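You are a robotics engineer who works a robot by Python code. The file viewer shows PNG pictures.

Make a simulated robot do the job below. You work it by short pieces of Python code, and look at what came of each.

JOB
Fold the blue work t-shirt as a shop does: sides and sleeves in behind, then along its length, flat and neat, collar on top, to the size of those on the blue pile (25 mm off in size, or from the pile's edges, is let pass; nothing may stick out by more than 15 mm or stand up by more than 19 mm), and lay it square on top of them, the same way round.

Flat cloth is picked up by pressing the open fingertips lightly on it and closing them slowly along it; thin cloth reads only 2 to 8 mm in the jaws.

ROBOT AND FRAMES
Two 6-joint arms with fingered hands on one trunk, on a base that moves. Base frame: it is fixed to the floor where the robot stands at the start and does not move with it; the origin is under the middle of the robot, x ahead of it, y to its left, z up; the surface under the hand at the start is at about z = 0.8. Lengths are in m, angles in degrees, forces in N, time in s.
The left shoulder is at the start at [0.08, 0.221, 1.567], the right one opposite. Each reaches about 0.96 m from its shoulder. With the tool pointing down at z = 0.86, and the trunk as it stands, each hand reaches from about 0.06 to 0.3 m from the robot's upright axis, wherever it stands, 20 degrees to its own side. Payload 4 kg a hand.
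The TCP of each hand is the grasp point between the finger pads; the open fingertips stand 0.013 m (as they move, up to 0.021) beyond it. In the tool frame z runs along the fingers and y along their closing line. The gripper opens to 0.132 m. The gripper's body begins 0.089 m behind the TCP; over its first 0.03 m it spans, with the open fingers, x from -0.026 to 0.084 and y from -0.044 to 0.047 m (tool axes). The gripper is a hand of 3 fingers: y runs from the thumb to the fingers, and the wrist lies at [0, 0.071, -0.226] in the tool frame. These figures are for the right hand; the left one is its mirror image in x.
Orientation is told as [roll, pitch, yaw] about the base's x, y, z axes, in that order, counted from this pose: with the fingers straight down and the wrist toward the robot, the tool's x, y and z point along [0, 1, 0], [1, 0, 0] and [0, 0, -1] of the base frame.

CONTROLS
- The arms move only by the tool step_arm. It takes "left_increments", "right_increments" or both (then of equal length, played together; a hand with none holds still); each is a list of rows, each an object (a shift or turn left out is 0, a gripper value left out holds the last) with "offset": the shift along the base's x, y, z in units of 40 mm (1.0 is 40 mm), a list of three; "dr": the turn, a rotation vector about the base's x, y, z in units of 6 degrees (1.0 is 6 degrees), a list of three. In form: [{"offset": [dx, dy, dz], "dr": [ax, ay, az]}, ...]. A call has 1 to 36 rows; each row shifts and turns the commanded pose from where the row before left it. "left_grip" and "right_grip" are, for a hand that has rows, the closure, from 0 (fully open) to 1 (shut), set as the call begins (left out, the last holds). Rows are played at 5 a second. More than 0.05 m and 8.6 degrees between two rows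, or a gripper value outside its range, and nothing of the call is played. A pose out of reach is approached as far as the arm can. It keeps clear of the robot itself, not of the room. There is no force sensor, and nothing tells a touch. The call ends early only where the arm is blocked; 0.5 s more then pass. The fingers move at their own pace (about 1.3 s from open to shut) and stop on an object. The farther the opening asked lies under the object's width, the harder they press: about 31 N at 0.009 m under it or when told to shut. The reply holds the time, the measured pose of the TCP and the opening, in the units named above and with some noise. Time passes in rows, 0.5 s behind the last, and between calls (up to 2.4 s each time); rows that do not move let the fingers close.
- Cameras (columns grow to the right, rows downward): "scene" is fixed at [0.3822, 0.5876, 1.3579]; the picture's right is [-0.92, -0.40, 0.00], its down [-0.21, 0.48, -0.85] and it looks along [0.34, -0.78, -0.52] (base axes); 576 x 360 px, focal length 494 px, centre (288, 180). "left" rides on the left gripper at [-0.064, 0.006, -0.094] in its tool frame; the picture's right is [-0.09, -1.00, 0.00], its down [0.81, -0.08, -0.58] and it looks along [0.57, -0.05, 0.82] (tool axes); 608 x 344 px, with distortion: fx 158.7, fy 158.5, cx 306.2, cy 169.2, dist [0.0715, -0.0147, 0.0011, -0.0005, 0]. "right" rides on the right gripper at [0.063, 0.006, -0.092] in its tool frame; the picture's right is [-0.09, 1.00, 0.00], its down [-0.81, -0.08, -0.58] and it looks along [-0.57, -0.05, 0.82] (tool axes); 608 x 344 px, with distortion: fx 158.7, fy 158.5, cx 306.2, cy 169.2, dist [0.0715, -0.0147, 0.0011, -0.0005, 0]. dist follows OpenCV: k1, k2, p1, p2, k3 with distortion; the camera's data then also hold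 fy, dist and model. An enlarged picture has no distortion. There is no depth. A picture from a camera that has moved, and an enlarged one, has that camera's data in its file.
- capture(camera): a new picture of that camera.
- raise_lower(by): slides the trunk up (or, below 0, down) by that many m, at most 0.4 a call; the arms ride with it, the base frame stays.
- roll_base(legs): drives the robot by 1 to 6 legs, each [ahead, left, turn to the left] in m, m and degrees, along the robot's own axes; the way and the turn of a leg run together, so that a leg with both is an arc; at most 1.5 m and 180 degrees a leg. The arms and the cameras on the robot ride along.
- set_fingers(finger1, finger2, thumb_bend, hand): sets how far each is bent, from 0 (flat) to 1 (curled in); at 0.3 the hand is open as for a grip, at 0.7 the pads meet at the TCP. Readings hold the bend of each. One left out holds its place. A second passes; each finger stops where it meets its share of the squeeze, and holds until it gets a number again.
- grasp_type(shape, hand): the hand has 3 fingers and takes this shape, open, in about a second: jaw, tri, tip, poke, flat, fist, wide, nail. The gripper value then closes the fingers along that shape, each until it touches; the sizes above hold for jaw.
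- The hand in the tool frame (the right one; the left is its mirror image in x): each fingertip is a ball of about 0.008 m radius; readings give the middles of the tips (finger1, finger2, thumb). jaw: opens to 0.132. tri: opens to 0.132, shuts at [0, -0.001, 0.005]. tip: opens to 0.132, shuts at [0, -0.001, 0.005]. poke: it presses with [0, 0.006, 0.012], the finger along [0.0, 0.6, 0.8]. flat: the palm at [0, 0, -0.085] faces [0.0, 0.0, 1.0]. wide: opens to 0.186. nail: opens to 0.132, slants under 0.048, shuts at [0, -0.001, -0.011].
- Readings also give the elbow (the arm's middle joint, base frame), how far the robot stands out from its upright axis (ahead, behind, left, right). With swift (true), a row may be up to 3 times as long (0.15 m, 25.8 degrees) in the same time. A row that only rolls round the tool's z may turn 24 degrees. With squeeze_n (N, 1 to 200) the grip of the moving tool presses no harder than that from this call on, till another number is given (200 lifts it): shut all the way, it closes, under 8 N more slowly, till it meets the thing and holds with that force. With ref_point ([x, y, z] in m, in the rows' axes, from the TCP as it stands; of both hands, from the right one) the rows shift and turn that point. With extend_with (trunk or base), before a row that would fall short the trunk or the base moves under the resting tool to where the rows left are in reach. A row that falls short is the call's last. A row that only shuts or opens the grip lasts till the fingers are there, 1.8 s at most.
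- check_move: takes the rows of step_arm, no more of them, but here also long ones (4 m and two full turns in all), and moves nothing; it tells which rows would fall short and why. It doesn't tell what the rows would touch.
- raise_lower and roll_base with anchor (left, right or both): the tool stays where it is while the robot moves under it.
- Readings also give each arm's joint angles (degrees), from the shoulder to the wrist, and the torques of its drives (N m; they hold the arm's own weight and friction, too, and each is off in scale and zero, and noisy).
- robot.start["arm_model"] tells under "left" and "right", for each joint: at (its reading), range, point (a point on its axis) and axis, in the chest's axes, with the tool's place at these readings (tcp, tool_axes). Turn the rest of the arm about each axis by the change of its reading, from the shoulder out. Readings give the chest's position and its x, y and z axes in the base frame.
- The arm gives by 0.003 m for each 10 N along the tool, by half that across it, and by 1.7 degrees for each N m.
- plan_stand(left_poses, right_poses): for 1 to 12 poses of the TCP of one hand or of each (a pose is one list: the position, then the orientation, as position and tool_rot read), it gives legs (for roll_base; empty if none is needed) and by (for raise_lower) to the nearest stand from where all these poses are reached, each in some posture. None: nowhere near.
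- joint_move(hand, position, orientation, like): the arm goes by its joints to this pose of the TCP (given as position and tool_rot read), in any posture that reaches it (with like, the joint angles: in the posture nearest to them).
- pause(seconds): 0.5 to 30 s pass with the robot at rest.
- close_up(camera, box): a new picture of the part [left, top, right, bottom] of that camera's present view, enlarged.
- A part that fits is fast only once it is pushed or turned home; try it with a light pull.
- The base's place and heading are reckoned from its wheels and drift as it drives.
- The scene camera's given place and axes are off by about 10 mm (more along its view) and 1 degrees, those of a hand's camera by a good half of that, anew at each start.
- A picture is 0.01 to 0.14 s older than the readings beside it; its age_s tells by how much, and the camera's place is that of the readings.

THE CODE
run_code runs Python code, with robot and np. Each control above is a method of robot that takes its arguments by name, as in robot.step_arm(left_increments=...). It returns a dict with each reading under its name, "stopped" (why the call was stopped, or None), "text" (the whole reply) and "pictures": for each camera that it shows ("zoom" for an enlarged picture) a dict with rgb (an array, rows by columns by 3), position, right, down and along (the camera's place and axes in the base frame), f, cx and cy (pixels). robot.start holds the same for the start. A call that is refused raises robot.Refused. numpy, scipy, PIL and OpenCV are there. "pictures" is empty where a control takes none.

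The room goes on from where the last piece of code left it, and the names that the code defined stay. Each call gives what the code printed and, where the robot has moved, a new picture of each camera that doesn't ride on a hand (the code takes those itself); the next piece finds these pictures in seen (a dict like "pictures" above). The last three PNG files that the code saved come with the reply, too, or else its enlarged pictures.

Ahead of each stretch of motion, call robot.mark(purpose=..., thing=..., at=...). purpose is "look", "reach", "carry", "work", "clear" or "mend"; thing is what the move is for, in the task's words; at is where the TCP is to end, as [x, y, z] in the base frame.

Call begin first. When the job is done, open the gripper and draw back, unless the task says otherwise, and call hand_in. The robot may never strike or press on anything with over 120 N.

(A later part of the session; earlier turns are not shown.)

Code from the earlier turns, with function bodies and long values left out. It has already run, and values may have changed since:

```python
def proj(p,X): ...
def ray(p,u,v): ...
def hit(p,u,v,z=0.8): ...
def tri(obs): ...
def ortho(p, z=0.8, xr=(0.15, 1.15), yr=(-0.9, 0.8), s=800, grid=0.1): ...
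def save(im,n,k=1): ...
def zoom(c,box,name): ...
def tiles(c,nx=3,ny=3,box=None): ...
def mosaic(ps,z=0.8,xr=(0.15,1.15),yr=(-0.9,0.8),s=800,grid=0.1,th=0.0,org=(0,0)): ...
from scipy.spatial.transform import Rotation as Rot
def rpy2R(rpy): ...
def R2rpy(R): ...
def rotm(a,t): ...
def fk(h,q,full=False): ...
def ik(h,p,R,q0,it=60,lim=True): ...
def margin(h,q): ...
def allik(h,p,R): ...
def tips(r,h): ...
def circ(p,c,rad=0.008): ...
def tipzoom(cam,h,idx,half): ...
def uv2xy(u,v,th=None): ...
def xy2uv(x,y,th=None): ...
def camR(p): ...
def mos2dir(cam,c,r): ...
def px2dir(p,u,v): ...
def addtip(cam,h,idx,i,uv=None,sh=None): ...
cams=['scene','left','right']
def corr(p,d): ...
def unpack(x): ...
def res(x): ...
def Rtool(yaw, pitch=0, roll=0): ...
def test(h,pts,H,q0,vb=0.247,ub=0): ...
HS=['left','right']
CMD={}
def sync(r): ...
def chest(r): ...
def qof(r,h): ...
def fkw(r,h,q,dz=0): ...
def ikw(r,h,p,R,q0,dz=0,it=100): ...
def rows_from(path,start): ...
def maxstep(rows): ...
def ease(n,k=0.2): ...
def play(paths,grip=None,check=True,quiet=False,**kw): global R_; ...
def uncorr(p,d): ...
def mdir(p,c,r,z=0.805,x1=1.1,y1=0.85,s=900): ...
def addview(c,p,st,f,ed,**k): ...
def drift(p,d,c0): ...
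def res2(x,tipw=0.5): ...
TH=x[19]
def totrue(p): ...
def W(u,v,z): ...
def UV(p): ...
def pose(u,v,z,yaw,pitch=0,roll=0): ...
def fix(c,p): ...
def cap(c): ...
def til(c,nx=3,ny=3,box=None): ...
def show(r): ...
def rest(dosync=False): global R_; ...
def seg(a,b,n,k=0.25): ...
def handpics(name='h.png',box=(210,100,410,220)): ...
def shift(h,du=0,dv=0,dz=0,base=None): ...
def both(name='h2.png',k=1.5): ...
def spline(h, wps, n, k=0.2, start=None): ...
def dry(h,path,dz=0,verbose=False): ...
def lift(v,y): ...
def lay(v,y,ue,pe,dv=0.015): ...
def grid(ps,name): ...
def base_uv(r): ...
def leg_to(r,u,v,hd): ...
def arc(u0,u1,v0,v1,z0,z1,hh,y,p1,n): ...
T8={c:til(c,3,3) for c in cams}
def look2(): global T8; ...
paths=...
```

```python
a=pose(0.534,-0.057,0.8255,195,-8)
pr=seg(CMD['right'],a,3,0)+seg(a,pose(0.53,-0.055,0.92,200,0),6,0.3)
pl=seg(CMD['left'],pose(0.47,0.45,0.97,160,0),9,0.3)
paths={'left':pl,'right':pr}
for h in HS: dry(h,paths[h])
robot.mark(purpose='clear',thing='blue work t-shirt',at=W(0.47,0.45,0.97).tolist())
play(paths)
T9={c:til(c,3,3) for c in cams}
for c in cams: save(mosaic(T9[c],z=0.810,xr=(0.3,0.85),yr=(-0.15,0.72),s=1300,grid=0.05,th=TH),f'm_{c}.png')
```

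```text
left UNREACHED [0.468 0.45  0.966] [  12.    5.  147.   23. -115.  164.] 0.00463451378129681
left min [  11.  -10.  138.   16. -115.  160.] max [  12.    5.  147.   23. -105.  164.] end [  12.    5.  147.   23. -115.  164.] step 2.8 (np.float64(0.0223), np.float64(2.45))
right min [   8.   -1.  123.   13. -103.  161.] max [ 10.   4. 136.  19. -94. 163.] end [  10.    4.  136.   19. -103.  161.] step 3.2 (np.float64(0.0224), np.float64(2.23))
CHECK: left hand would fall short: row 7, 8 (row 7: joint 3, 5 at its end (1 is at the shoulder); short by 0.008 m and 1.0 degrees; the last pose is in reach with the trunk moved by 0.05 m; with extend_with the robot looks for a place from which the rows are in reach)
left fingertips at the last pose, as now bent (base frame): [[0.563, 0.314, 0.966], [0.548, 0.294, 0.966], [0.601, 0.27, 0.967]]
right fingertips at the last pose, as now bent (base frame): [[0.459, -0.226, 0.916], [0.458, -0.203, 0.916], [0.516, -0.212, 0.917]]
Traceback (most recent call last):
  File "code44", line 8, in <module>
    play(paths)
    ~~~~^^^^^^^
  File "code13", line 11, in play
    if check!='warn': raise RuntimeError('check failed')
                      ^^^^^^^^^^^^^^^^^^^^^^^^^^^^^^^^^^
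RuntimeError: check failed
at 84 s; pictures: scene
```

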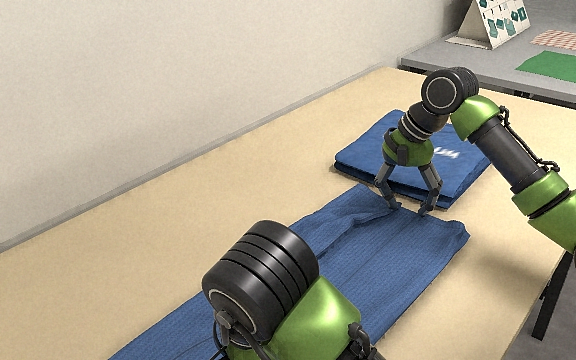

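```python
pl=spline('left',[(0.412,0.45,0.841,164,-15),(0.43,0.447,0.875,163,-8),(0.58,0.40,0.95,156,0)],9,0.25)
paths={'left':pl,'right':pr}
for h in HS: dry(h,paths[h])
robot.mark(purpose='clear',thing='blue work t-shirt',at=W(0.58,0.40,0.95).tolist())
play(paths)
T9={c:til(c,3,3) for c in cams}
for c in cams: save(mosaic(T9[c],z=0.810,xr=(0.3,0.85),yr=(-0.15,0.72),s=1300,grid=0.05,th=TH),f'm_{c}.png')
```

```text
left min [   1.  -11.  128.   16. -107.  160.] max [  11.   15.  142.   18. -104.  164.] end [   1.   15.  128.   17. -105.  164.] step 5.2 (np.float64(0.0379), np.float64(3.6))
right min [   8.   -1.  123.   13. -103.  161.] max [ 10.   4. 136.  19. -94. 163.] end [  10.    4.  136.   19. -103.  161.] step 3.2 (np.float64(0.0224), np.float64(2.23))
t 86.5 stopped None base [0.1226, 0.1554, -16.1] chest [0.125, 0.1555, 1.2768]
left uvz [0.5799, 0.4, 0.9509] cmd [0.58, 0.4, 0.95] rot [0.0, 0.0, 139.2] w 0.0402 bend [0.58, 0.58, 0.58] q [1.3, 14.6, 0.0, 129.3, 17.1, -106.0, 164.4] tq [0.51, 17.92, -0.05, 4.31, 0.28, 0.4, -0.26]
right uvz [0.5292, -0.0542, 0.9211] cmd [0.53, -0.055, 0.92] rot [0.1, -0.1, -176.9] w 0.0394 bend [0.58, 0.58, 0.58] q [10.4, 4.0, 0.0, 137.1, 19.0, -104.1, 161.2] tq [-1.19, 4.1, -1.94, 3.16, 0.26, 0.74, 0.09]
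at 87 s; pictures: scene, m_scene.png, m_left.png, m_right.png
```

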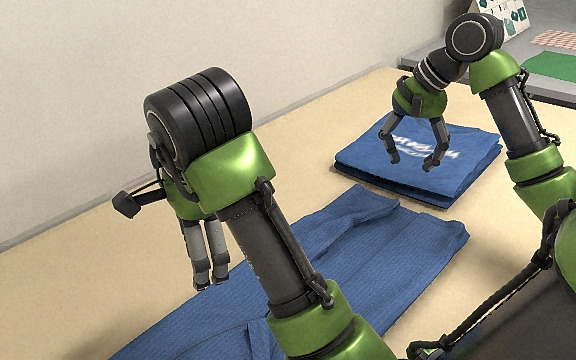

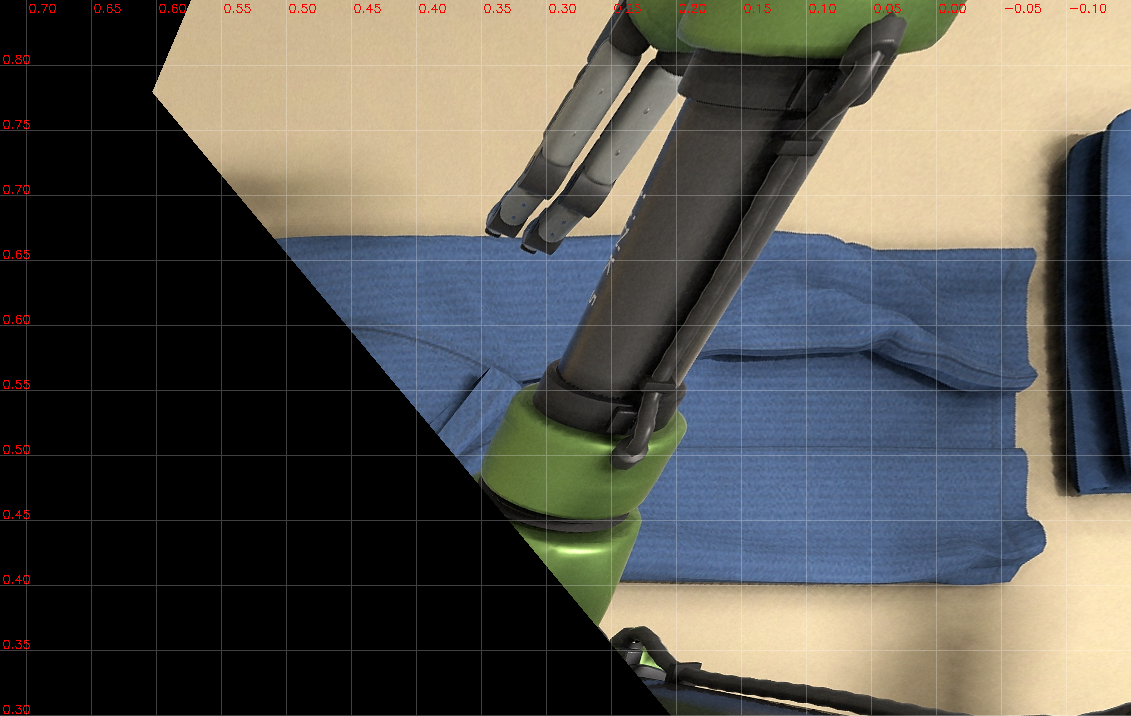

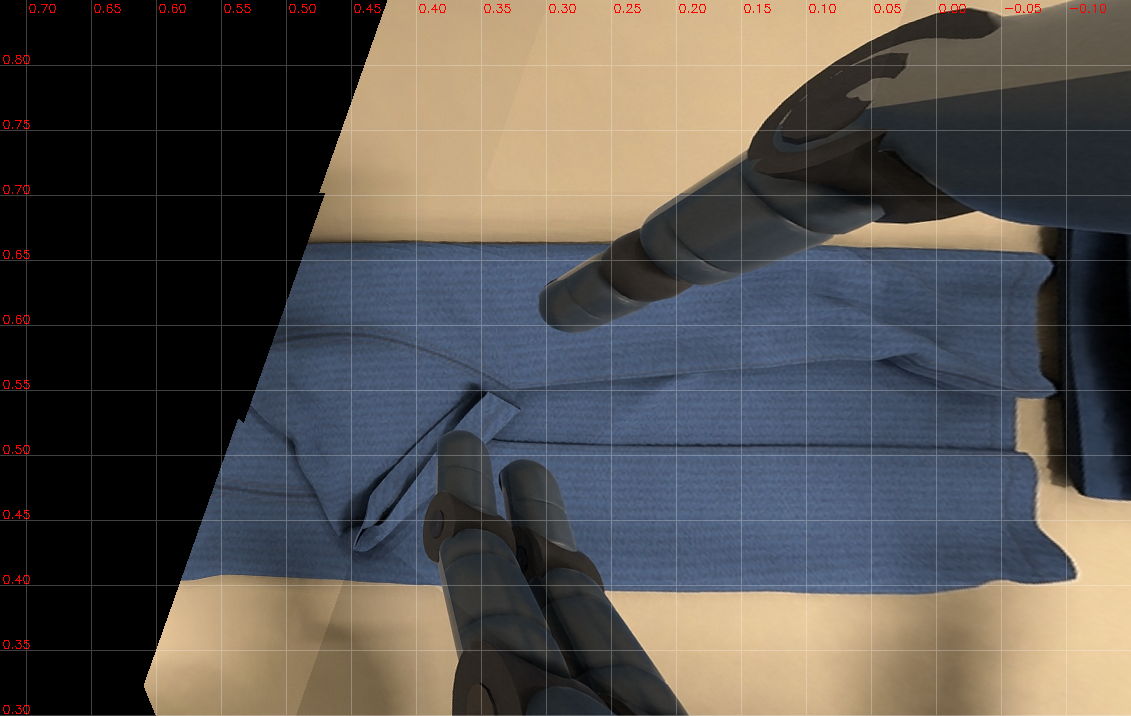

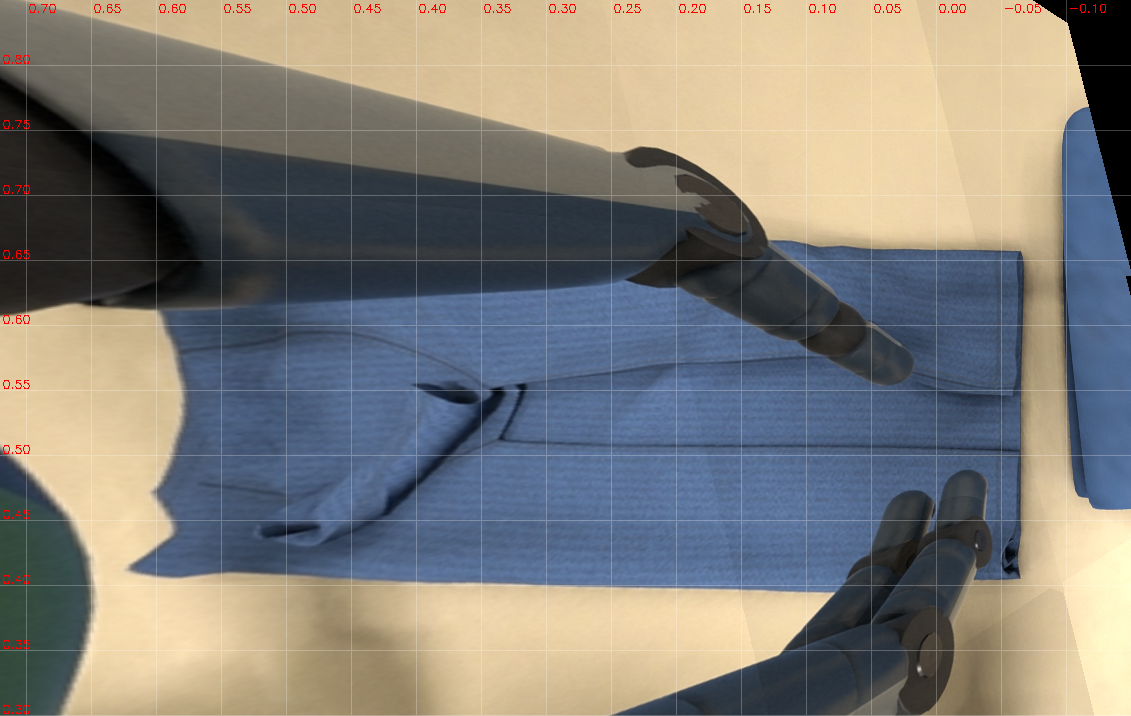

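```python
def zat(c,u,v,z,half):
    p=cap(c);uv=proj(p,np.r_[uv2xy(u,v),z]);Wd,Hh=(576,360) if c=='scene' else (608,344)
    b=[max(0,uv[0]-half*1.7),max(0,uv[1]-half),min(Wd,uv[0]+half*1.7),min(Hh,uv[1]+half)]
    return fix(c,robot.close_up(camera=c,box=[int(t) for t in b])['pictures']['zoom'])
ZA=[zat('left',0.50,0.39,0.82,45),zat('right',0.50,0.39,0.82,18),zat('scene',0.53,0.35,0.82,40),zat('right',0.44,-0.06,0.81,30)]
grid(ZA,'z.png')
def triuv(*obs):
    X,e=tri(obs);return np.r_[xy2uv(*X[:2]),X[2]],np.round(e,4)
```

```text
at 87 s; pictures: z.png
```

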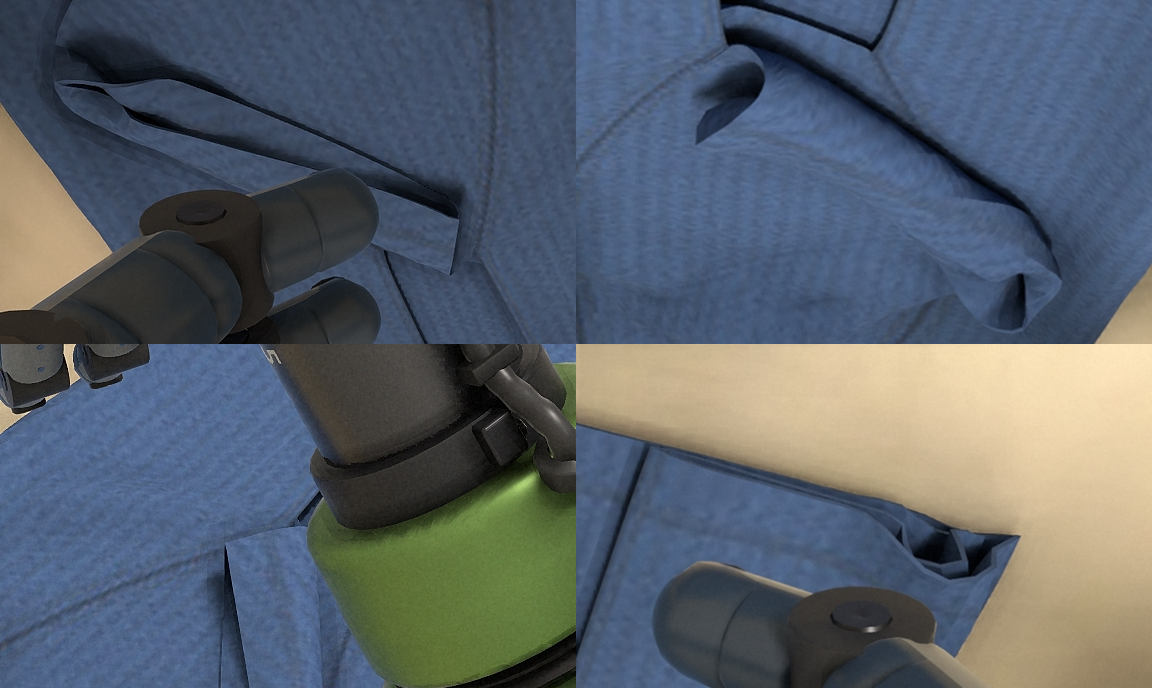

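```python
print('corner',triuv((ZA[0],459,218),(ZA[1],121,143),(ZA[2],226,199)))
print('tip',triuv((ZA[0],56,83),(ZA[1],446,331)))
print('roll end',triuv((ZA[0],452,275),(ZA[1],188,68)))
for px in [(170,79),(300,128),(440,195),(130,110),(300,165)]:
    for z in (0.82,0.83): X=hit(ZA[0],*px,z);print(px,z,xy2uv(*X[:2]))
p=zat('scene',0.42,-0.06,0.81,22);q=zat('left',0.42,-0.06,0.81,14);grid([p,q],'z.png');ZB=[p,q]
```

```text
corner (array([0.554, 0.355, 0.83 ]), array([0.001, 0.   , 0.001]))
tip (array([0.447, 0.45 , 0.834]), array([0.001, 0.001]))
roll end (array([0.54 , 0.327, 0.822]), array([0.001, 0.001]))
(170, 79) 0.82 [0.475 0.437]
(170, 79) 0.83 [0.481 0.438]
(300, 128) 0.82 [0.509 0.406]
(300, 128) 0.83 [0.514 0.408]
(440, 195) 0.82 [0.548 0.363]
(440, 195) 0.83 [0.55  0.367]
(130, 110) 0.82 [0.454 0.432]
(130, 110) 0.83 [0.461 0.433]
(300, 165) 0.82 [0.502 0.393]
(300, 165) 0.83 [0.507 0.396]
at 87 s; pictures: z.png
```

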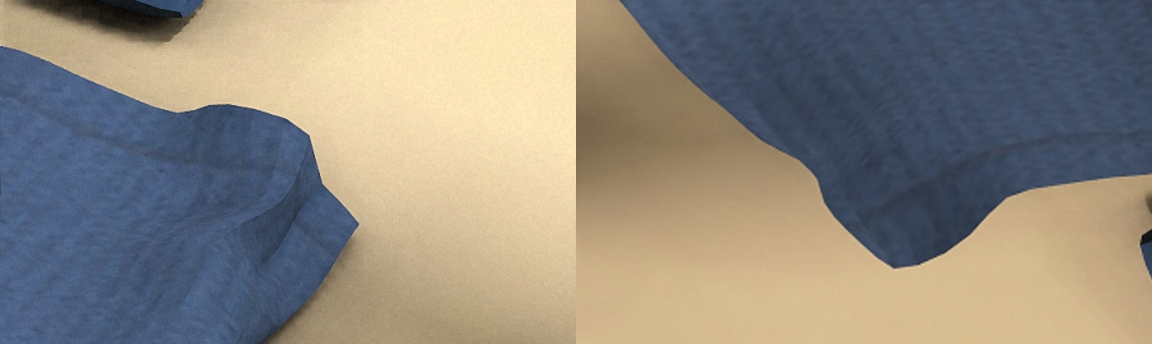

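```python
def segd(a,b,c,d):
    t=np.linspace(0,1,15)[:,None];A=a+(b-a)*t;B=c+(d-c)*t
    return np.linalg.norm(A[:,None]-B[None],axis=2).min()
def caps(h,q):
    p,R,pts,axs=fk(h,q,True);s=1 if h=='right' else -1
    return [(pts[1],pts[2],0.07),(pts[2],pts[4],0.055),(pts[4]-0.03*axs[4],pts[4]+0.03*axs[4],0.055),(pts[4],p+R@[0,0,-0.12],0.05),(p+R@[0,0,-0.09],p,0.035),(p+R@[0,0,-0.13],p+R@[s*0.07,0.006,-0.10],0.022)]
def clear(ql,qr): return min(segd(a,b,c,d)-r1-r2 for a,b,r1 in caps('left',ql) for c,d,r2 in caps('right',qr))
def solve(h,w,B,q0=None):
    ub,vb,hd,H=B;Rz=Rot.from_euler('z',-hd,degrees=True).as_matrix()
    p=Rz@np.array([w[0]-ub,w[1]-vb,w[2]+0.003-H])-[0.004,0,0];R=Rz@Rtool(*w[3:])
    best=None
    for s in ([q0] if q0 is not None else [])+[[10,10,100,25,-70,130],[-30,30,70,30,-70,120],[30,-10,120,40,-90,90]]:
        q,e=ik(h,p,R,s,it=80)
        if best is None or e<best[1]: best=(q,e)
        if e<1e-3: break
    return best
def rep(wl,wr,B):
    ql,el=solve('left',wl,B);qr,er=solve('right',wr,B)
    eb=[fk(h,q,True)[2][2] for h,q in (('left',ql),('right',qr))]
    print(B,'L',np.round(ql),round(el,3),'R',np.round(qr),round(er,3),'clr',round(clear(ql,qr),3),'elb',np.round(eb[0][:2],2),np.round(eb[1][:2],2))
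print('grasp')
for yl,yr in [(105,255),(115,245)]:
  for B in [(0.074,0.191,1,1.277),(0.074,0.191,1,1.40),(0.03,0.08,0,1.40),(0.03,0.05,0,1.48),(0.03,0.0,0,1.45)]:
    rep((0.625,-0.025,0.817,yl,0,0),(0.452,-0.025,0.817,yr,0,0),B)
print('end')
for yl,yr,ro in [(105,255,0),(105,255,-15),(115,245,0)]:
  for B in [(0.074,0.35,0,1.45),(0.074,0.45,0,1.45),(0.05,0.45,0,1.52),(0.05,0.50,0,1.45)]:
    rep((0.625,0.61,0.84,yl,0,ro),(0.452,0.61,0.84,yr,0,ro),B)
```

```text
grasp
(0.074, 0.191, 1, 1.277) L [-40.  35.  69.  24. -72. 143.] 0.0 R [  14.  -10.  131.   44. -112.  112.] 0.0 clr 0.039 elb [0.27 0.06] [ 0.05 -0.21]
(0.074, 0.191, 1, 1.4) L [-40.  36.  47.  28. -53. 133.] 0.0 R [ 14. -15. 114.  40. -96.  97.] 0.0 clr 0.039 elb [0.27 0.06] [ 0.02 -0.21]
(0.03, 0.08, 0, 1.4) L [-27.  30.  58.  32. -63. 124.] 0.0 R [ -8.  -8. 108.  37. -83. 114.] 0.0 clr 0.039 elb [0.27 0.12] [ 0.06 -0.22]
(0.03, 0.05, 0, 1.48) L [-25.  32.  40.  39. -52. 110.] 0.0 R [-13.  -7.  93.  37. -69. 110.] 0.0 clr 0.039 elb [0.29 0.12] [ 0.07 -0.22]
(0.03, 0.0, 0, 1.45) L [-20.  25.  57.  37. -62. 113.] 0.0 R [-21.  -5.  96.  34. -69. 121.] 0.0 clr 0.039 elb [0.26 0.16] [ 0.08 -0.22]
(0.074, 0.191, 1, 1.277) L [-41.  34.  71.  17. -69. 154.] 0.0 R [  14.  -12.  133.   41. -106.  119.] 0.0 clr 0.047 elb [0.26 0.06] [ 0.04 -0.21]
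(0.074, 0.191, 1, 1.4) L [-41.  35.  50.  21. -49. 146.] 0.0 R [ 14. -17. 116.  39. -89. 105.] 0.0 clr 0.047 elb [0.26 0.06] [ 0.01 -0.2 ]
(0.03, 0.08, 0, 1.4) L [-28.  28.  61.  27. -58. 135.] 0.0 R [ -9. -10. 110.  33. -77. 123.] 0.0 clr 0.047 elb [0.26 0.12] [ 0.05 -0.23]
(0.03, 0.05, 0, 1.48) L [-26.  30.  44.  34. -47. 123.] 0.0 R [-15.  -8.  95.  34. -63. 120.] 0.0 clr 0.047 elb [0.27 0.13] [ 0.06 -0.22]
(0.03, 0.0, 0, 1.45) L [-21.  23.  60.  32. -57. 124.] 0.0 R [-23.  -6.  98.  29. -63. 131.] 0.0 clr 0.047 elb [0.25 0.16] [ 0.07 -0.22]
end
(0.074, 0.35, 0, 1.45) L [ 13.  13.  79.  40. -90.  93.] 0.0 R [-56.  19.  71.  16. -52. 155.] 0.0 clr -0.038 elb [0.19 0.25] [ 0.16 -0.09]
(0.074, 0.45, 0, 1.45) L [  1.  11.  81.  39. -83. 103.] 0.0 R [-48.   6.  88.  20. -59. 148.] 0.0 clr 0.005 elb [0.19 0.22] [ 0.13 -0.16]
(0.05, 0.45, 0, 1.52) L [  1.  18.  60.  41. -72.  93.] 0.0 R [-46.  10.  71.  25. -48. 139.] 0.0 clr 0.013 elb [0.23 0.22] [ 0.15 -0.15]
(0.05, 0.5, 0, 1.45) L [ -5.  15.  75.  38. -78. 106.] 0.0 R [-41.   3.  92.  24. -62. 141.] 0.0 clr 0.023 elb [0.21 0.21] [ 0.12 -0.18]
(0.074, 0.35, 0, 1.45) L [ 20.  16.  70.  54. -94.  87.] 0.0 R [-59.  28.  58.   4. -61. 162.] 0.0 clr -0.067 elb [0.21 0.27] [ 0.18 -0.04]
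(0.074, 0.45, 0, 1.45) L [  8.  12.  76.  55. -86.  95.] 0.0 R [-53.  13.  80.   7. -69. 156.] 0.0 clr -0.024 elb [0.19 0.24] [ 0.15 -0.12]
(0.05, 0.45, 0, 1.52) L [  8.  21.  52.  57. -77.  82.] 0.0 R [-51.  18.  62.   9. -55. 151.] 0.0 clr -0.011 elb [0.24 0.24] [ 0.17 -0.1 ]
(0.05, 0.5, 0, 1.45) L [  2.  16.  71.  55. -80.  98.] 0.0 R [-47.  10.  85.  10. -71. 149.] 0.0 clr -0.003 elb [0.21 0.22] [ 0.14 -0.15]
(0.074, 0.35, 0, 1.45) L [ 13.  11.  81.  39. -85. 101.] 0.0 R [-57.  18.  72.   7. -50. 170.] 0.0 clr -0.045 elb [0.18 0.25] [ 0.16 -0.09]
(0.074, 0.45, 0, 1.45) L [  0.   9.  84.  37. -77. 111.] 0.0 R [-50.   5.  89.  12. -56. 161.] 0.0 clr -0.002 elb [0.17 0.22] [ 0.12 -0.17]
(0.05, 0.45, 0, 1.52) L [  0.  16.  64.  40. -66. 102.] 0.0 R [-47.   9.  72.  17. -44. 154.] 0.0 clr 0.007 elb [0.21 0.22] [ 0.14 -0.15]
(0.05, 0.5, 0, 1.45) L [ -6.  14.  78.  35. -72. 116.] 0.0 R [-42.   2.  93.  17. -58. 153.] 0.0 clr 0.017 elb [0.2  0.21] [ 0.11 -0.19]
at 87 s; pictures: none, as the robot has not moved
```

```python
print('grasp')
for yl,yr in [(103,257)]:
  for B in [(0.05,0.0,0,1.35),(0.05,-0.05,0,1.40),(0.05,0.0,15,1.35),(0.05,-0.08,15,1.35),(0.07,-0.08,25,1.35),(0.07,-0.08,25,1.277),(0.05,-0.05,15,1.277)]:
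    rep((0.452,-0.025,0.817,yl,0,0),(0.625,-0.025,0.817,yr,0,0),B)
print('end')
for yl,yr,ro in [(103,257,0),(103,257,-25)]:
  for B in [(0.05,0.30,0,1.35),(0.05,0.35,0,1.40),(0.05,0.30,15,1.35),(0.07,0.30,25,1.35),(0.07,0.28,25,1.277),(0.05,0.33,15,1.277)]:
    rep((0.452,0.62,0.84,yl,0,ro),(0.625,0.62,0.84,yr,0,ro),B)
print('fold grasp')
for B in [(0.05,0.30,0,1.35),(0.05,0.30,15,1.35),(0.07,0.30,25,1.35),(0.07,0.25,25,1.35)]:
    rep((0.435,0.30,0.82,103,0,0),(0.635,0.30,0.82,257,0,0),B)
```

```text
grasp
(0.05, 0.0, 0, 1.35) L [-30.  -3. 111.  29. -80. 135.] 0.0 R [-15.  18.  84.  35. -83. 120.] 0.0 clr 0.034 elb [0.09 0.21] [ 0.22 -0.18]
(0.05, -0.05, 0, 1.4) L [-22.  -8. 107.  33. -76. 124.] 0.0 R [-20.  21.  73.  34. -72. 119.] 0.0 clr 0.038 elb [0.06 0.23] [ 0.23 -0.16]
(0.05, 0.0, 15, 1.35) L [-42.   6. 101.  30. -80. 132.] 0.0 R [  2.   9.  97.  35. -87. 120.] 0.0 clr 0.025 elb [0.13 0.17] [ 0.17 -0.22]
(0.05, -0.08, 15, 1.35) L [-32.   1. 107.  34. -86. 124.] 0.0 R [ -8.  13.  92.  32. -80. 127.] 0.0 clr 0.038 elb [0.11 0.2 ] [ 0.2 -0.2]
(0.07, -0.08, 25, 1.35) L [-41.   4. 103.  34. -86. 123.] 0.0 R [  3.   4. 103.  32. -83. 128.] 0.0 clr 0.038 elb [0.12 0.18] [ 0.14 -0.22]
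(0.07, -0.08, 25, 1.277) L [-41.   7. 112.  35. -96. 130.] 0.0 R [  3.   8. 112.  32. -93. 135.] 0.0 clr 0.028 elb [0.14 0.16] [ 0.16 -0.22]
(0.05, -0.05, 15, 1.277) L [-36.   6. 114.  32. -94. 134.] 0.0 R [ -4.  14. 103.  33. -92. 131.] 0.0 clr 0.024 elb [0.14 0.18] [ 0.2  -0.21]
end
(0.05, 0.3, 0, 1.35) L [  29.   -3.  115.   44. -115.   93.] 0.012 R [-45.  57.  22.  27. -47. 135.] 0.014 clr 0.032 elb [0.09 0.23] [0.31 0.01]
(0.05, 0.35, 0, 1.4) L [  21.   -8.  111.   41. -106.   93.] 0.0 R [-41.  55.  15.  34. -42. 124.] 0.0 clr 0.038 elb [0.06 0.22] [ 0.32 -0.  ]
(0.05, 0.3, 15, 1.35) L [   8.    4.  107.   43. -112.   97.] 0.0 R [-31.  40.  52.  23. -59. 143.] 0.0 clr 0.038 elb [0.14 0.23] [ 0.31 -0.08]
(0.07, 0.3, 25, 1.35) L [  -3.    7.  103.   43. -111.   97.] 0.0 R [-23.  29.  71.  20. -66. 149.] 0.0 clr 0.038 elb [0.16 0.22] [ 0.28 -0.14]
(0.07, 0.28, 25, 1.277) L [  -1.   12.  110.   47. -115.  105.] 0.039 R [-24.  34.  76.  18. -74. 153.] 0.0 clr 0.026 elb [0.19 0.22] [ 0.29 -0.12]
(0.05, 0.33, 15, 1.277) L [   4.    7.  117.   47. -115.  110.] 0.024 R [-29.  37.  70.  21. -73. 147.] 0.0 clr 0.03 elb [0.16 0.23] [ 0.3 -0.1]
(0.05, 0.3, 0, 1.35) L [  40.    3.  100.   68. -115.   95.] 0.055 R [-50.  55.  31.   3. -69. 151.] 0.074 clr 0.028 elb [0.12 0.26] [0.29 0.03]
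(0.05, 0.35, 0, 1.4) L [  34.   -2.   97.   64. -115.   90.] 0.0 R [-47.  51.  30.   3. -65. 148.] 0.06 clr 0.031 elb [0.1  0.24] [0.29 0.01]
(0.05, 0.3, 15, 1.35) L [  19.    9.   92.   67. -115.   97.] 0.012 R [-37.  67.   2.   3. -53. 152.] 0.026 clr 0.028 elb [0.17 0.25] [ 0.36 -0.  ]
(0.07, 0.3, 25, 1.35) L [   7.   12.   89.   67. -115.   96.] 0.002 R [-29.  47.  42.   2. -72. 155.] 0.0 clr 0.038 elb [0.19 0.24] [ 0.34 -0.07]
(0.07, 0.28, 25, 1.277) L [   9.   16.   96.   73. -115.  107.] 0.039 R [-30.  50.  47.   1. -81. 156.] 0.0 clr 0.026 elb [0.21 0.24] [ 0.34 -0.06]
(0.05, 0.33, 15, 1.277) L [  15.    9.  105.   73. -115.  111.] 0.021 R [-35.  54.  41.   3. -78. 151.] 0.0 clr 0.031 elb [0.17 0.25] [ 0.34 -0.03]
fold grasp
(0.05, 0.3, 0, 1.35) L [-28.  -7. 116.  30. -81. 134.] 0.0 R [-17.  21.  81.  34. -81. 121.] 0.0 clr 0.045 elb [0.07 0.22] [ 0.24 -0.17]
(0.05, 0.3, 15, 1.35) L [-40.   2. 106.  31. -82. 131.] 0.0 R [ -1.  12.  94.  34. -85. 122.] 0.0 clr 0.035 elb [0.11 0.19] [ 0.19 -0.22]
(0.07, 0.3, 25, 1.35) L [-49.   5. 103.  31. -82. 130.] 0.0 R [ 11.   3. 105.  35. -88. 122.] 0.0 clr 0.028 elb [0.12 0.17] [ 0.13 -0.23]
(0.07, 0.25, 25, 1.35) L [-42.   2. 106.  34. -86. 125.] 0.0 R [  4.   5. 102.  32. -84. 127.] 0.0 clr 0.045 elb [0.11 0.19] [ 0.15 -0.23]
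at 87 s; pictures: none, as the robot has not moved
```

```python
robot.mark(purpose='work',thing='sleeve of the blue work t-shirt',at=W(0.478,0.338,0.828).tolist())
pl=spline('left',[(0.58,0.40,0.95,156,0),(0.565,0.425,0.86,139,0),(0.556,0.420,0.829,135,0)],6,0.0)
pl+=spline('left',[(0.556,0.420,0.829,135,0),(0.545,0.408,0.8268,135,0),(0.51,0.372,0.8265,135,0),(0.478,0.338,0.827,135,0)],10,0.1)
pl+=spline('left',[(0.478,0.338,0.827,135,0),(0.472,0.330,0.84,134,0),(0.48,0.33,0.90,132,0)],4,0)
dry('left',pl)
play({'left':pl})
ZA=[zat('left',0.50,0.37,0.82,70),zat('right',0.50,0.39,0.82,22),zat('scene',0.53,0.33,0.82,50)]
grid(ZA,'z.png')
```

```text
left min [  -8.  -10.  120.   21. -104.  137.] max [  8.  13. 139.  31. -90. 159.] end [  -7.   -2.  139.   26. -103.  152.] step 5.0 (np.float64(0.0231), np.float64(4.28))
t 91.1 stopped None base [0.1226, 0.1554, -16.1] chest [0.1244, 0.1556, 1.2768]
left uvz [0.4793, 0.3309, 0.9013] cmd [0.48, 0.33, 0.9] rot [0.0, -0.2, 114.8] w 0.0402 bend [0.58, 0.58, 0.58] q [-7.3, -2.1, 0.0, 139.7, 26.1, -104.1, 152.3] tq [-0.39, 10.52, 0.1, 4.99, 0.19, 0.38, -0.18]
right uvz [0.5291, -0.0544, 0.9211] cmd [0.53, -0.055, 0.92] rot [0.1, -0.1, -176.9] w 0.0394 bend [0.58, 0.58, 0.58] q [10.4, 4.0, 0.0, 137.0, 18.9, -104.1, 161.2] tq [-1.11, 3.63, -1.9, 3.37, 0.26, 0.71, 0.08]
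at 91 s; pictures: scene, z.png
```

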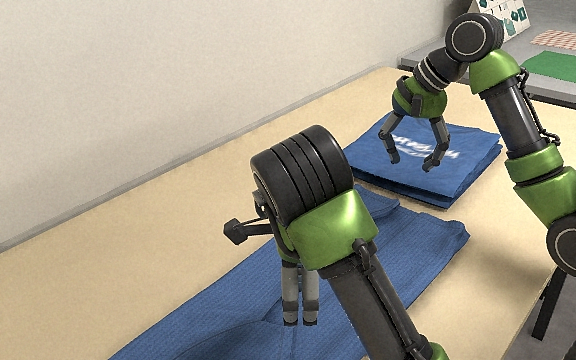

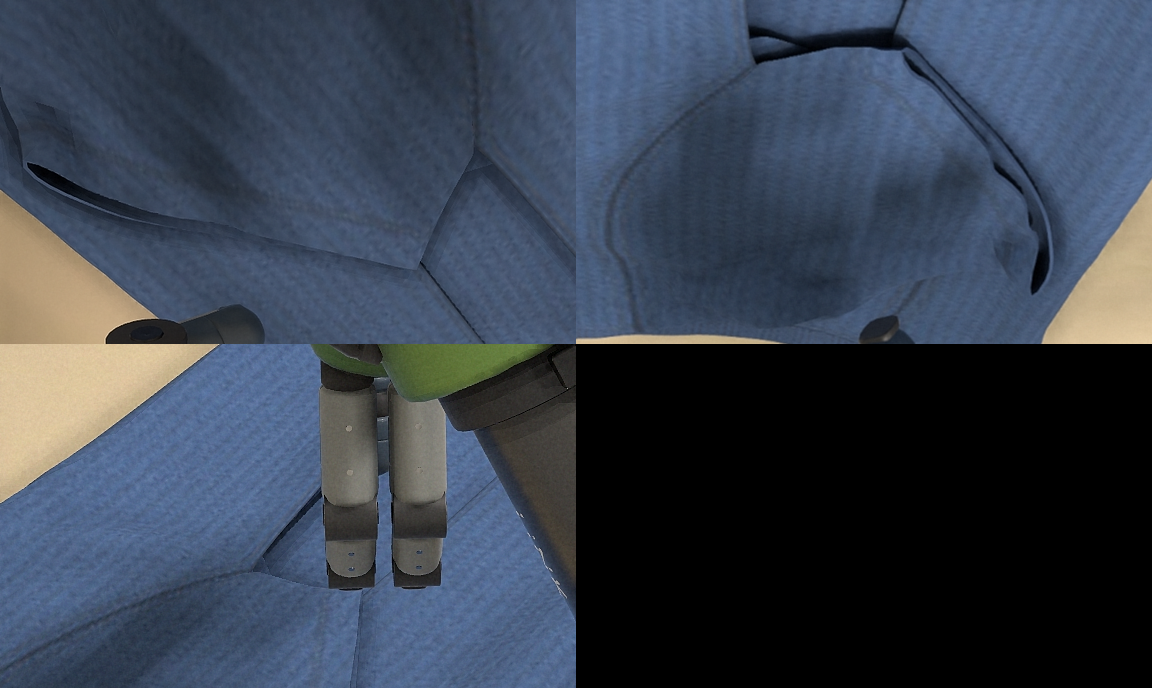

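```python
print('tip',triuv((ZA[0],27,162),(ZA[1],457,293)))
T9={c:til(c,2,2) for c in HS}
save(np.vstack([mosaic(T9[c],z=0.810,xr=(0.35,0.72),yr=(-0.15,0.72),s=1300,grid=0.05,th=TH) for c in HS]),'m.png')
def cur(h):
    p,R=CMD[h];return tuple(UV(p))
def stroke(h,start,line,y,zs=0.8215,nin=6,n=12,via=()):
    u,v=line[0]
    pa=spline(h,[start,*via,(u,v,0.848,y,0)],nin,0.0)+[pose(u,v,z,y) for z in (0.834,0.826,zs)]
    pa+=spline(h,[(a,b,zs,y,0) for a,b in line],n,0.15)
    u,v=line[-1]
    return pa+[pose(u,v,0.835,y),pose(u+0.008,v,0.86,y)]
paths={'left':stroke('left',(0.48,0.33,0.90,132,0),[(0.413,0.335),(0.413,0.45),(0.420,0.575)],135,nin=8),
       'right':stroke('right',(0.53,-0.055,0.92,200,0),[(0.411,0.20),(0.411,0.05),(0.417,-0.052)],222,nin=8,via=[(0.46,0.12,0.89,214,0)])}
Q={h:dry(h,paths[h]) for h in HS}
print(min(clear(a,b) for a,b in zip(Q['left'],Q['right'])))
def chk(paths): print(robot.check_move(**{h+'_increments':rows_from(pa,CMD[h]) for h,pa in paths.items()})['text'].split('left fingertips')[0])
chk(paths)
```

```text
tip (array([0.436, 0.437, 0.834]), array([0.001, 0.001]))
left UNREACHED [0.428 0.575 0.86 ] [  41.   -2.  131.   46. -115.  119.] 0.014112780326886499
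left min [  -9.  -21.  128.   23. -115.  113.] max [ 42.  -2. 143.  46. -86. 152.] end [  41.   -2.  131.   46. -115.  119.] step 6.2 (np.float64(0.0262), np.float64(0.38))
right UNREACHED [0.447 0.144 0.881] [-28.  -7. 140.   5. -93. 172.] 0.014078735948582468
right min [ -28.   -7.  138.    5. -103.  163.] max [  4.   2. 141.  17. -93. 172.] end [-28.  -7. 140.   5. -93. 172.] step 6.6 (np.float64(0.0383), np.float64(2.88))
0.09169376088596441
left hand would fall short: row 25 (row 25: joint 5 at its end (1 is at the shoulder); short by 0.019 m and 0.0 degrees; the last pose is in reach with the trunk moved by 0.05 m; with extend_with the robot looks for a place from which the rows are in reach)
right hand would fall short: row 6, 7, 8 (row 6: joint 6 at its end (1 is at the shoulder); short by 0.026 m and 1.0 degrees; another posture of the arm reaches the last pose; with extend_with the robot looks for a place from which the rows are in reach)
at 91 s; pictures: scene, m.png
```

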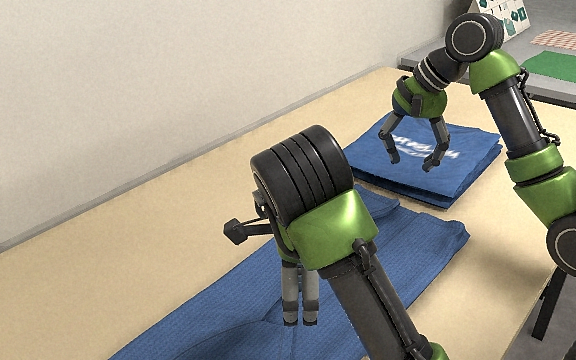

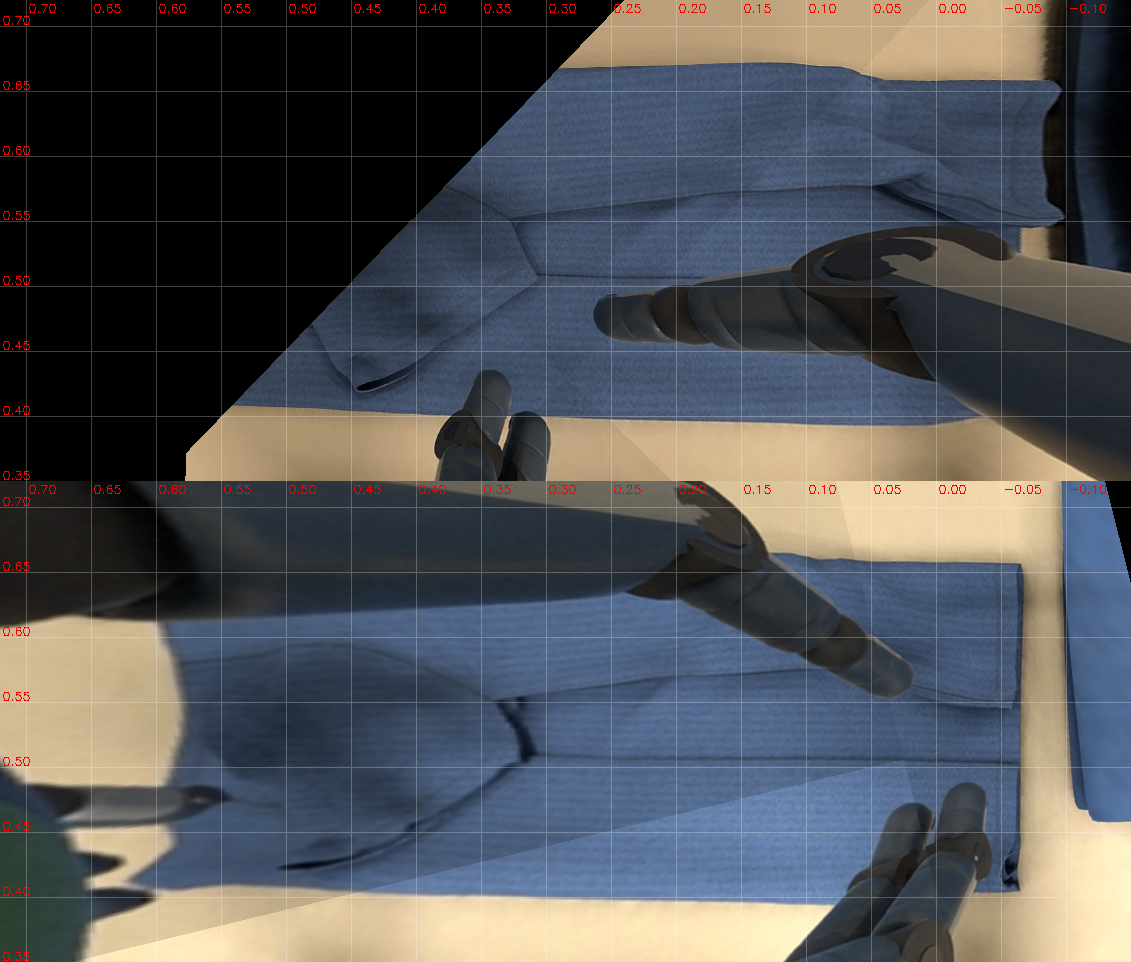

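```python
def stroke(h,start,line,zs=0.8215,nin=6,n=12,via=(),out=(0.01,0.0)):
    u,v,y=line[0]
    pa=spline(h,[start,*via,(u,v,0.848,y,0)],nin,0.0)+[pose(u,v,z,y) for z in (0.834,0.826,zs)]
    pa+=spline(h,[(a,b,zs,c,0) for a,b,c in line],n,0.15)
    u,v,y=line[-1]
    return pa+[pose(u,v,0.835,y),pose(u+out[0],v+out[1],0.865,y)]
paths={'left':stroke('left',(0.48,0.33,0.90,132,0),[(0.412,0.335,130),(0.412,0.45,140),(0.420,0.572,152)],nin=9),
       'right':stroke('right',(0.53,-0.055,0.92,200,0),[(0.411,0.20,238),(0.411,0.05,224),(0.417,-0.052,212)],nin=9,via=[(0.47,0.08,0.895,224,0)])}
Q={h:dry(h,paths[h]) for h in HS}
print(min(clear(a,b) for a,b in zip(Q['left'],Q['right'])))
robot.mark(purpose='work',thing='side fold of the blue work t-shirt',at=W(0.42,0.572,0.8215).tolist())
play(paths,grip=0.885)
T9={c:til(c,2,2) for c in cams}
save(np.vstack([mosaic(T9[c],z=0.806,xr=(0.35,0.72),yr=(-0.15,0.72),s=1300,grid=0.05,th=TH) for c in cams]),'m.png')
both(k=2);
```

```text
left min [  -7.  -21.  131.   26. -108.  125.] max [ 41.  -3. 143.  39. -88. 152.] end [  40.   -5.  135.   39. -108.  131.] step 5.8 (np.float64(0.0316), np.float64(2.3))
right min [ -36.  -23.  132.   13. -104.  139.] max [ 18.   3. 145.  29. -83. 163.] end [ 17. -16. 145.  29. -98. 144.] step 6.1 (np.float64(0.0355), np.float64(5.65))
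0.03500586246101209
t 96.9 stopped None base [0.1226, 0.1554, -16.1] chest [0.124, 0.1564, 1.2768]
left uvz [0.43, 0.5726, 0.8655] cmd [0.43, 0.572, 0.865] rot [-0.1, 0.1, 134.7] w 0.0143 bend [0.65, 0.65, 0.66] q [40.5, -5.3, 0.0, 135.5, 39.6, -108.7, 130.7] tq [-0.08, 9.93, 0.11, 5.57, 0.56, 0.27, -0.17]
right uvz [0.4261, -0.0509, 0.8658] cmd [0.427, -0.052, 0.865] rot [-0.1, 0.2, -165.0] w 0.015 bend [0.66, 0.66, 0.65] q [17.6, -17.1, 0.0, 145.8, 29.4, -98.3, 143.7] tq [-1.42, -0.05, -2.0, 4.06, 0.43, 0.56, 0.11]
at 97 s; pictures: scene, m.png, h2.png
```

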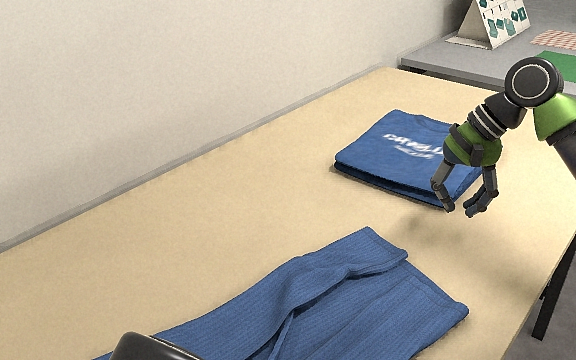

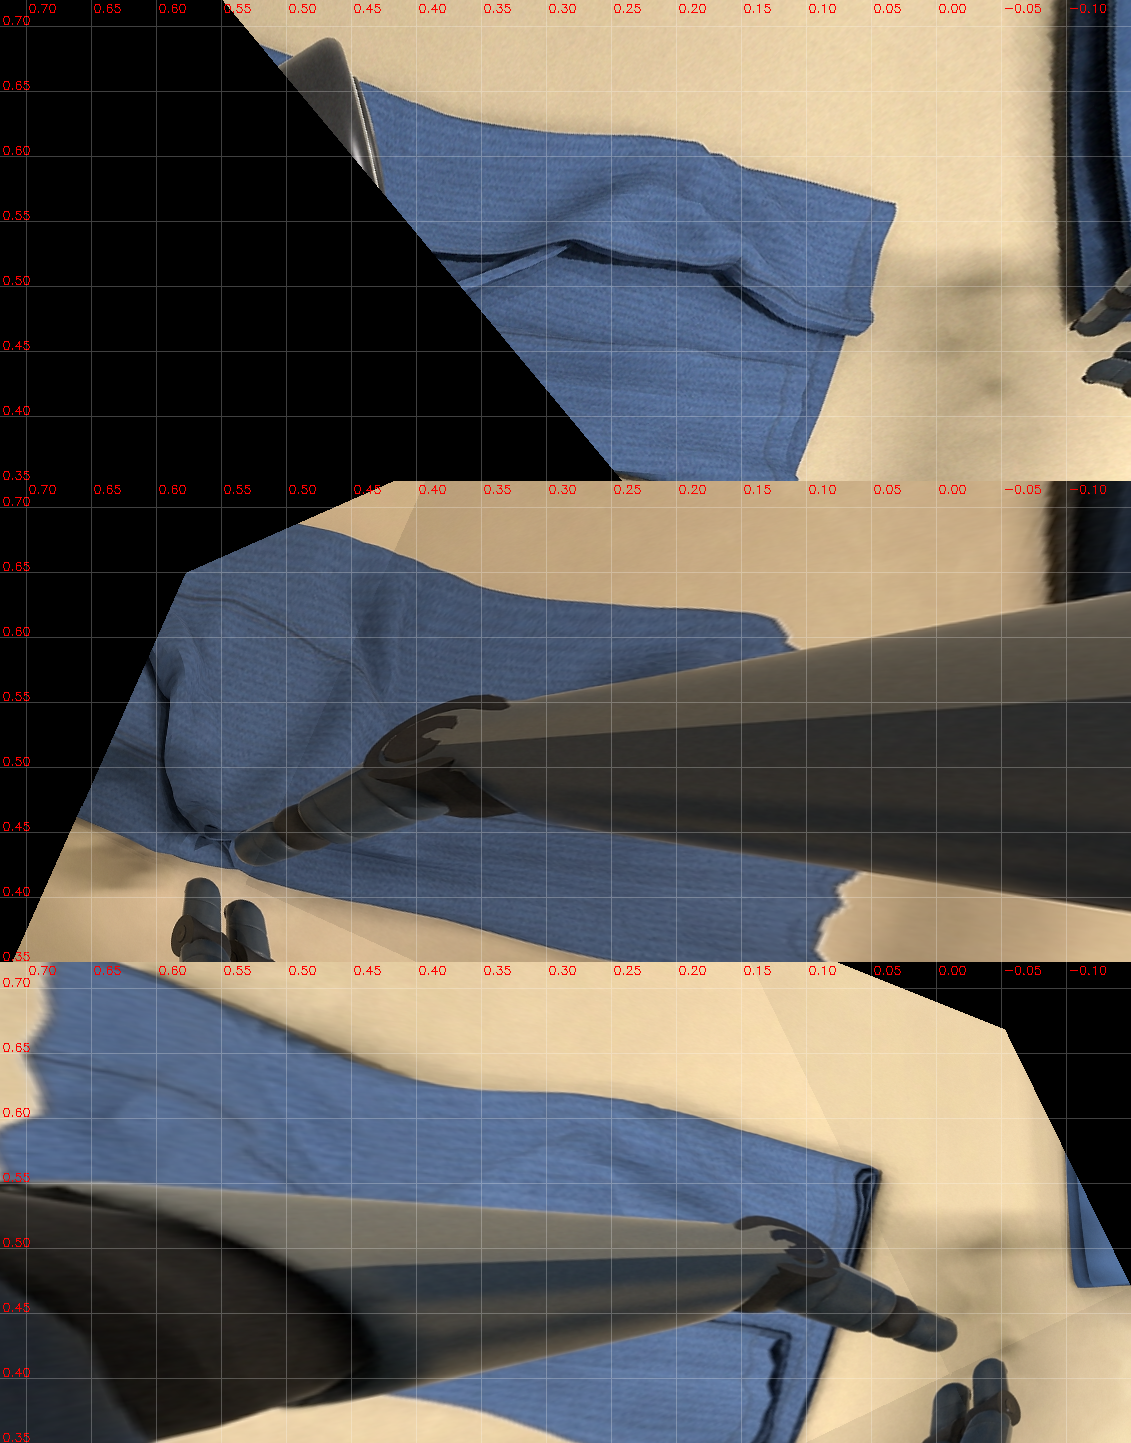

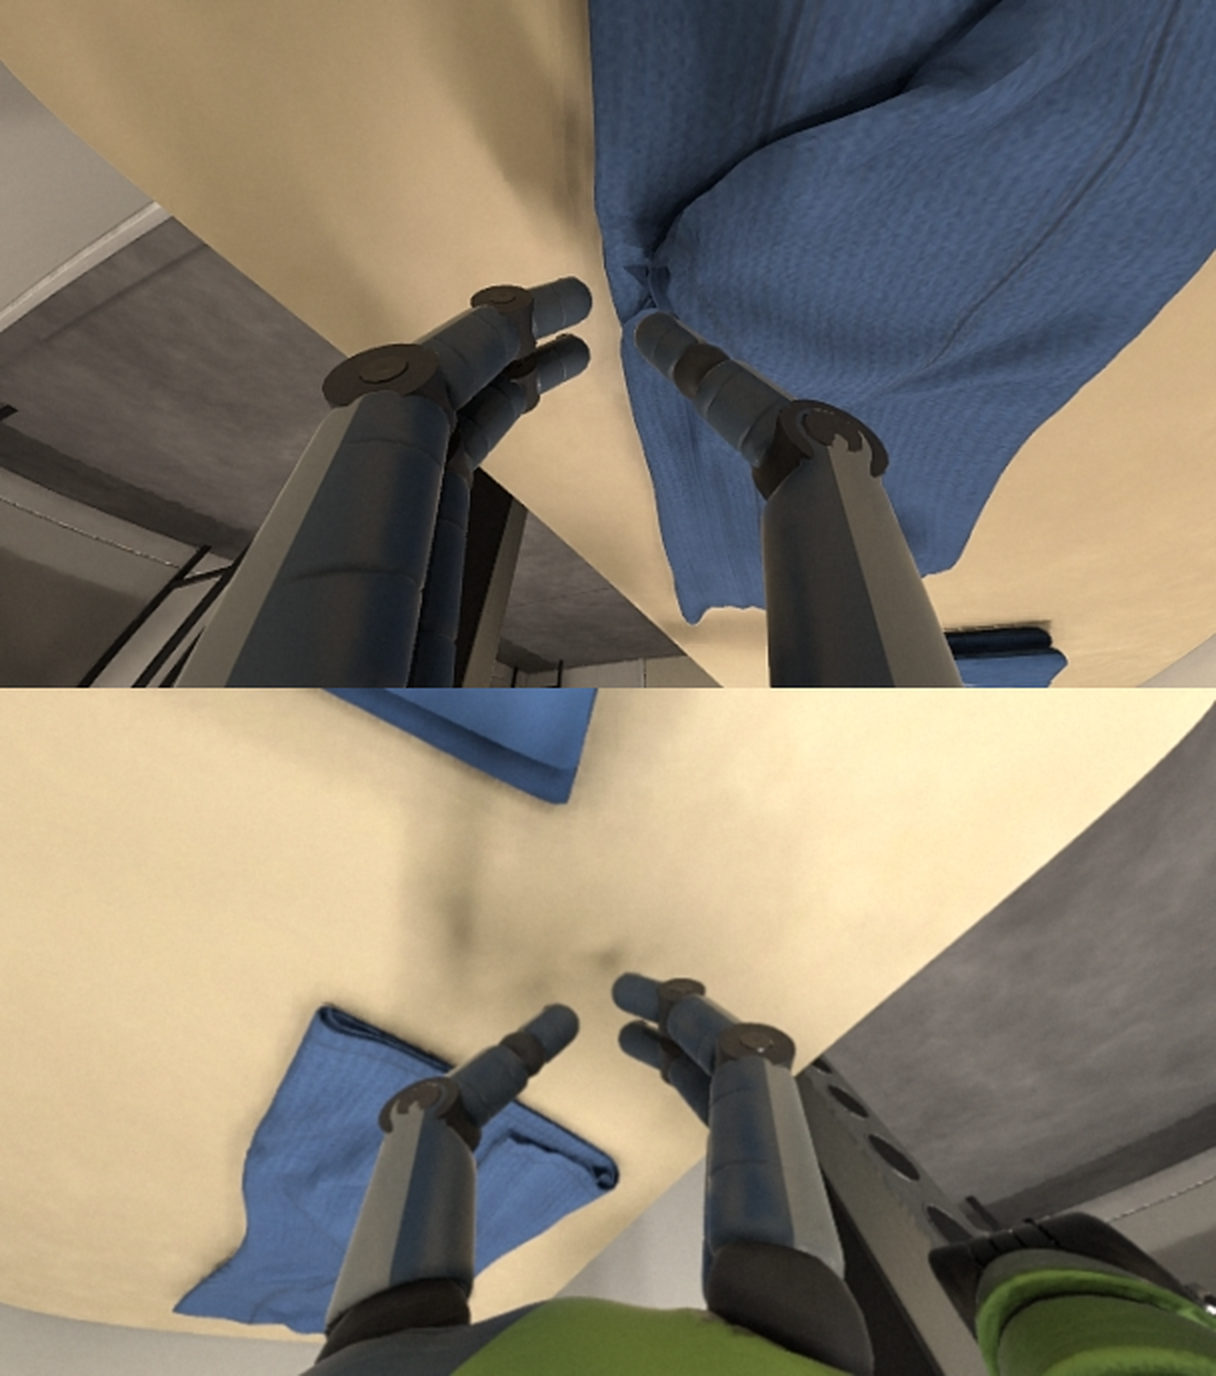

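```python
T9={c:til(c,3,3) for c in cams}
for c in cams: save(mosaic(T9[c],z=0.808,xr=(0.25,0.85),yr=(-0.05,0.85),s=1300,grid=0.05,th=TH),f'm_{c}.png')
```

```text
at 97 s; pictures: m_scene.png, m_left.png, m_right.png
```

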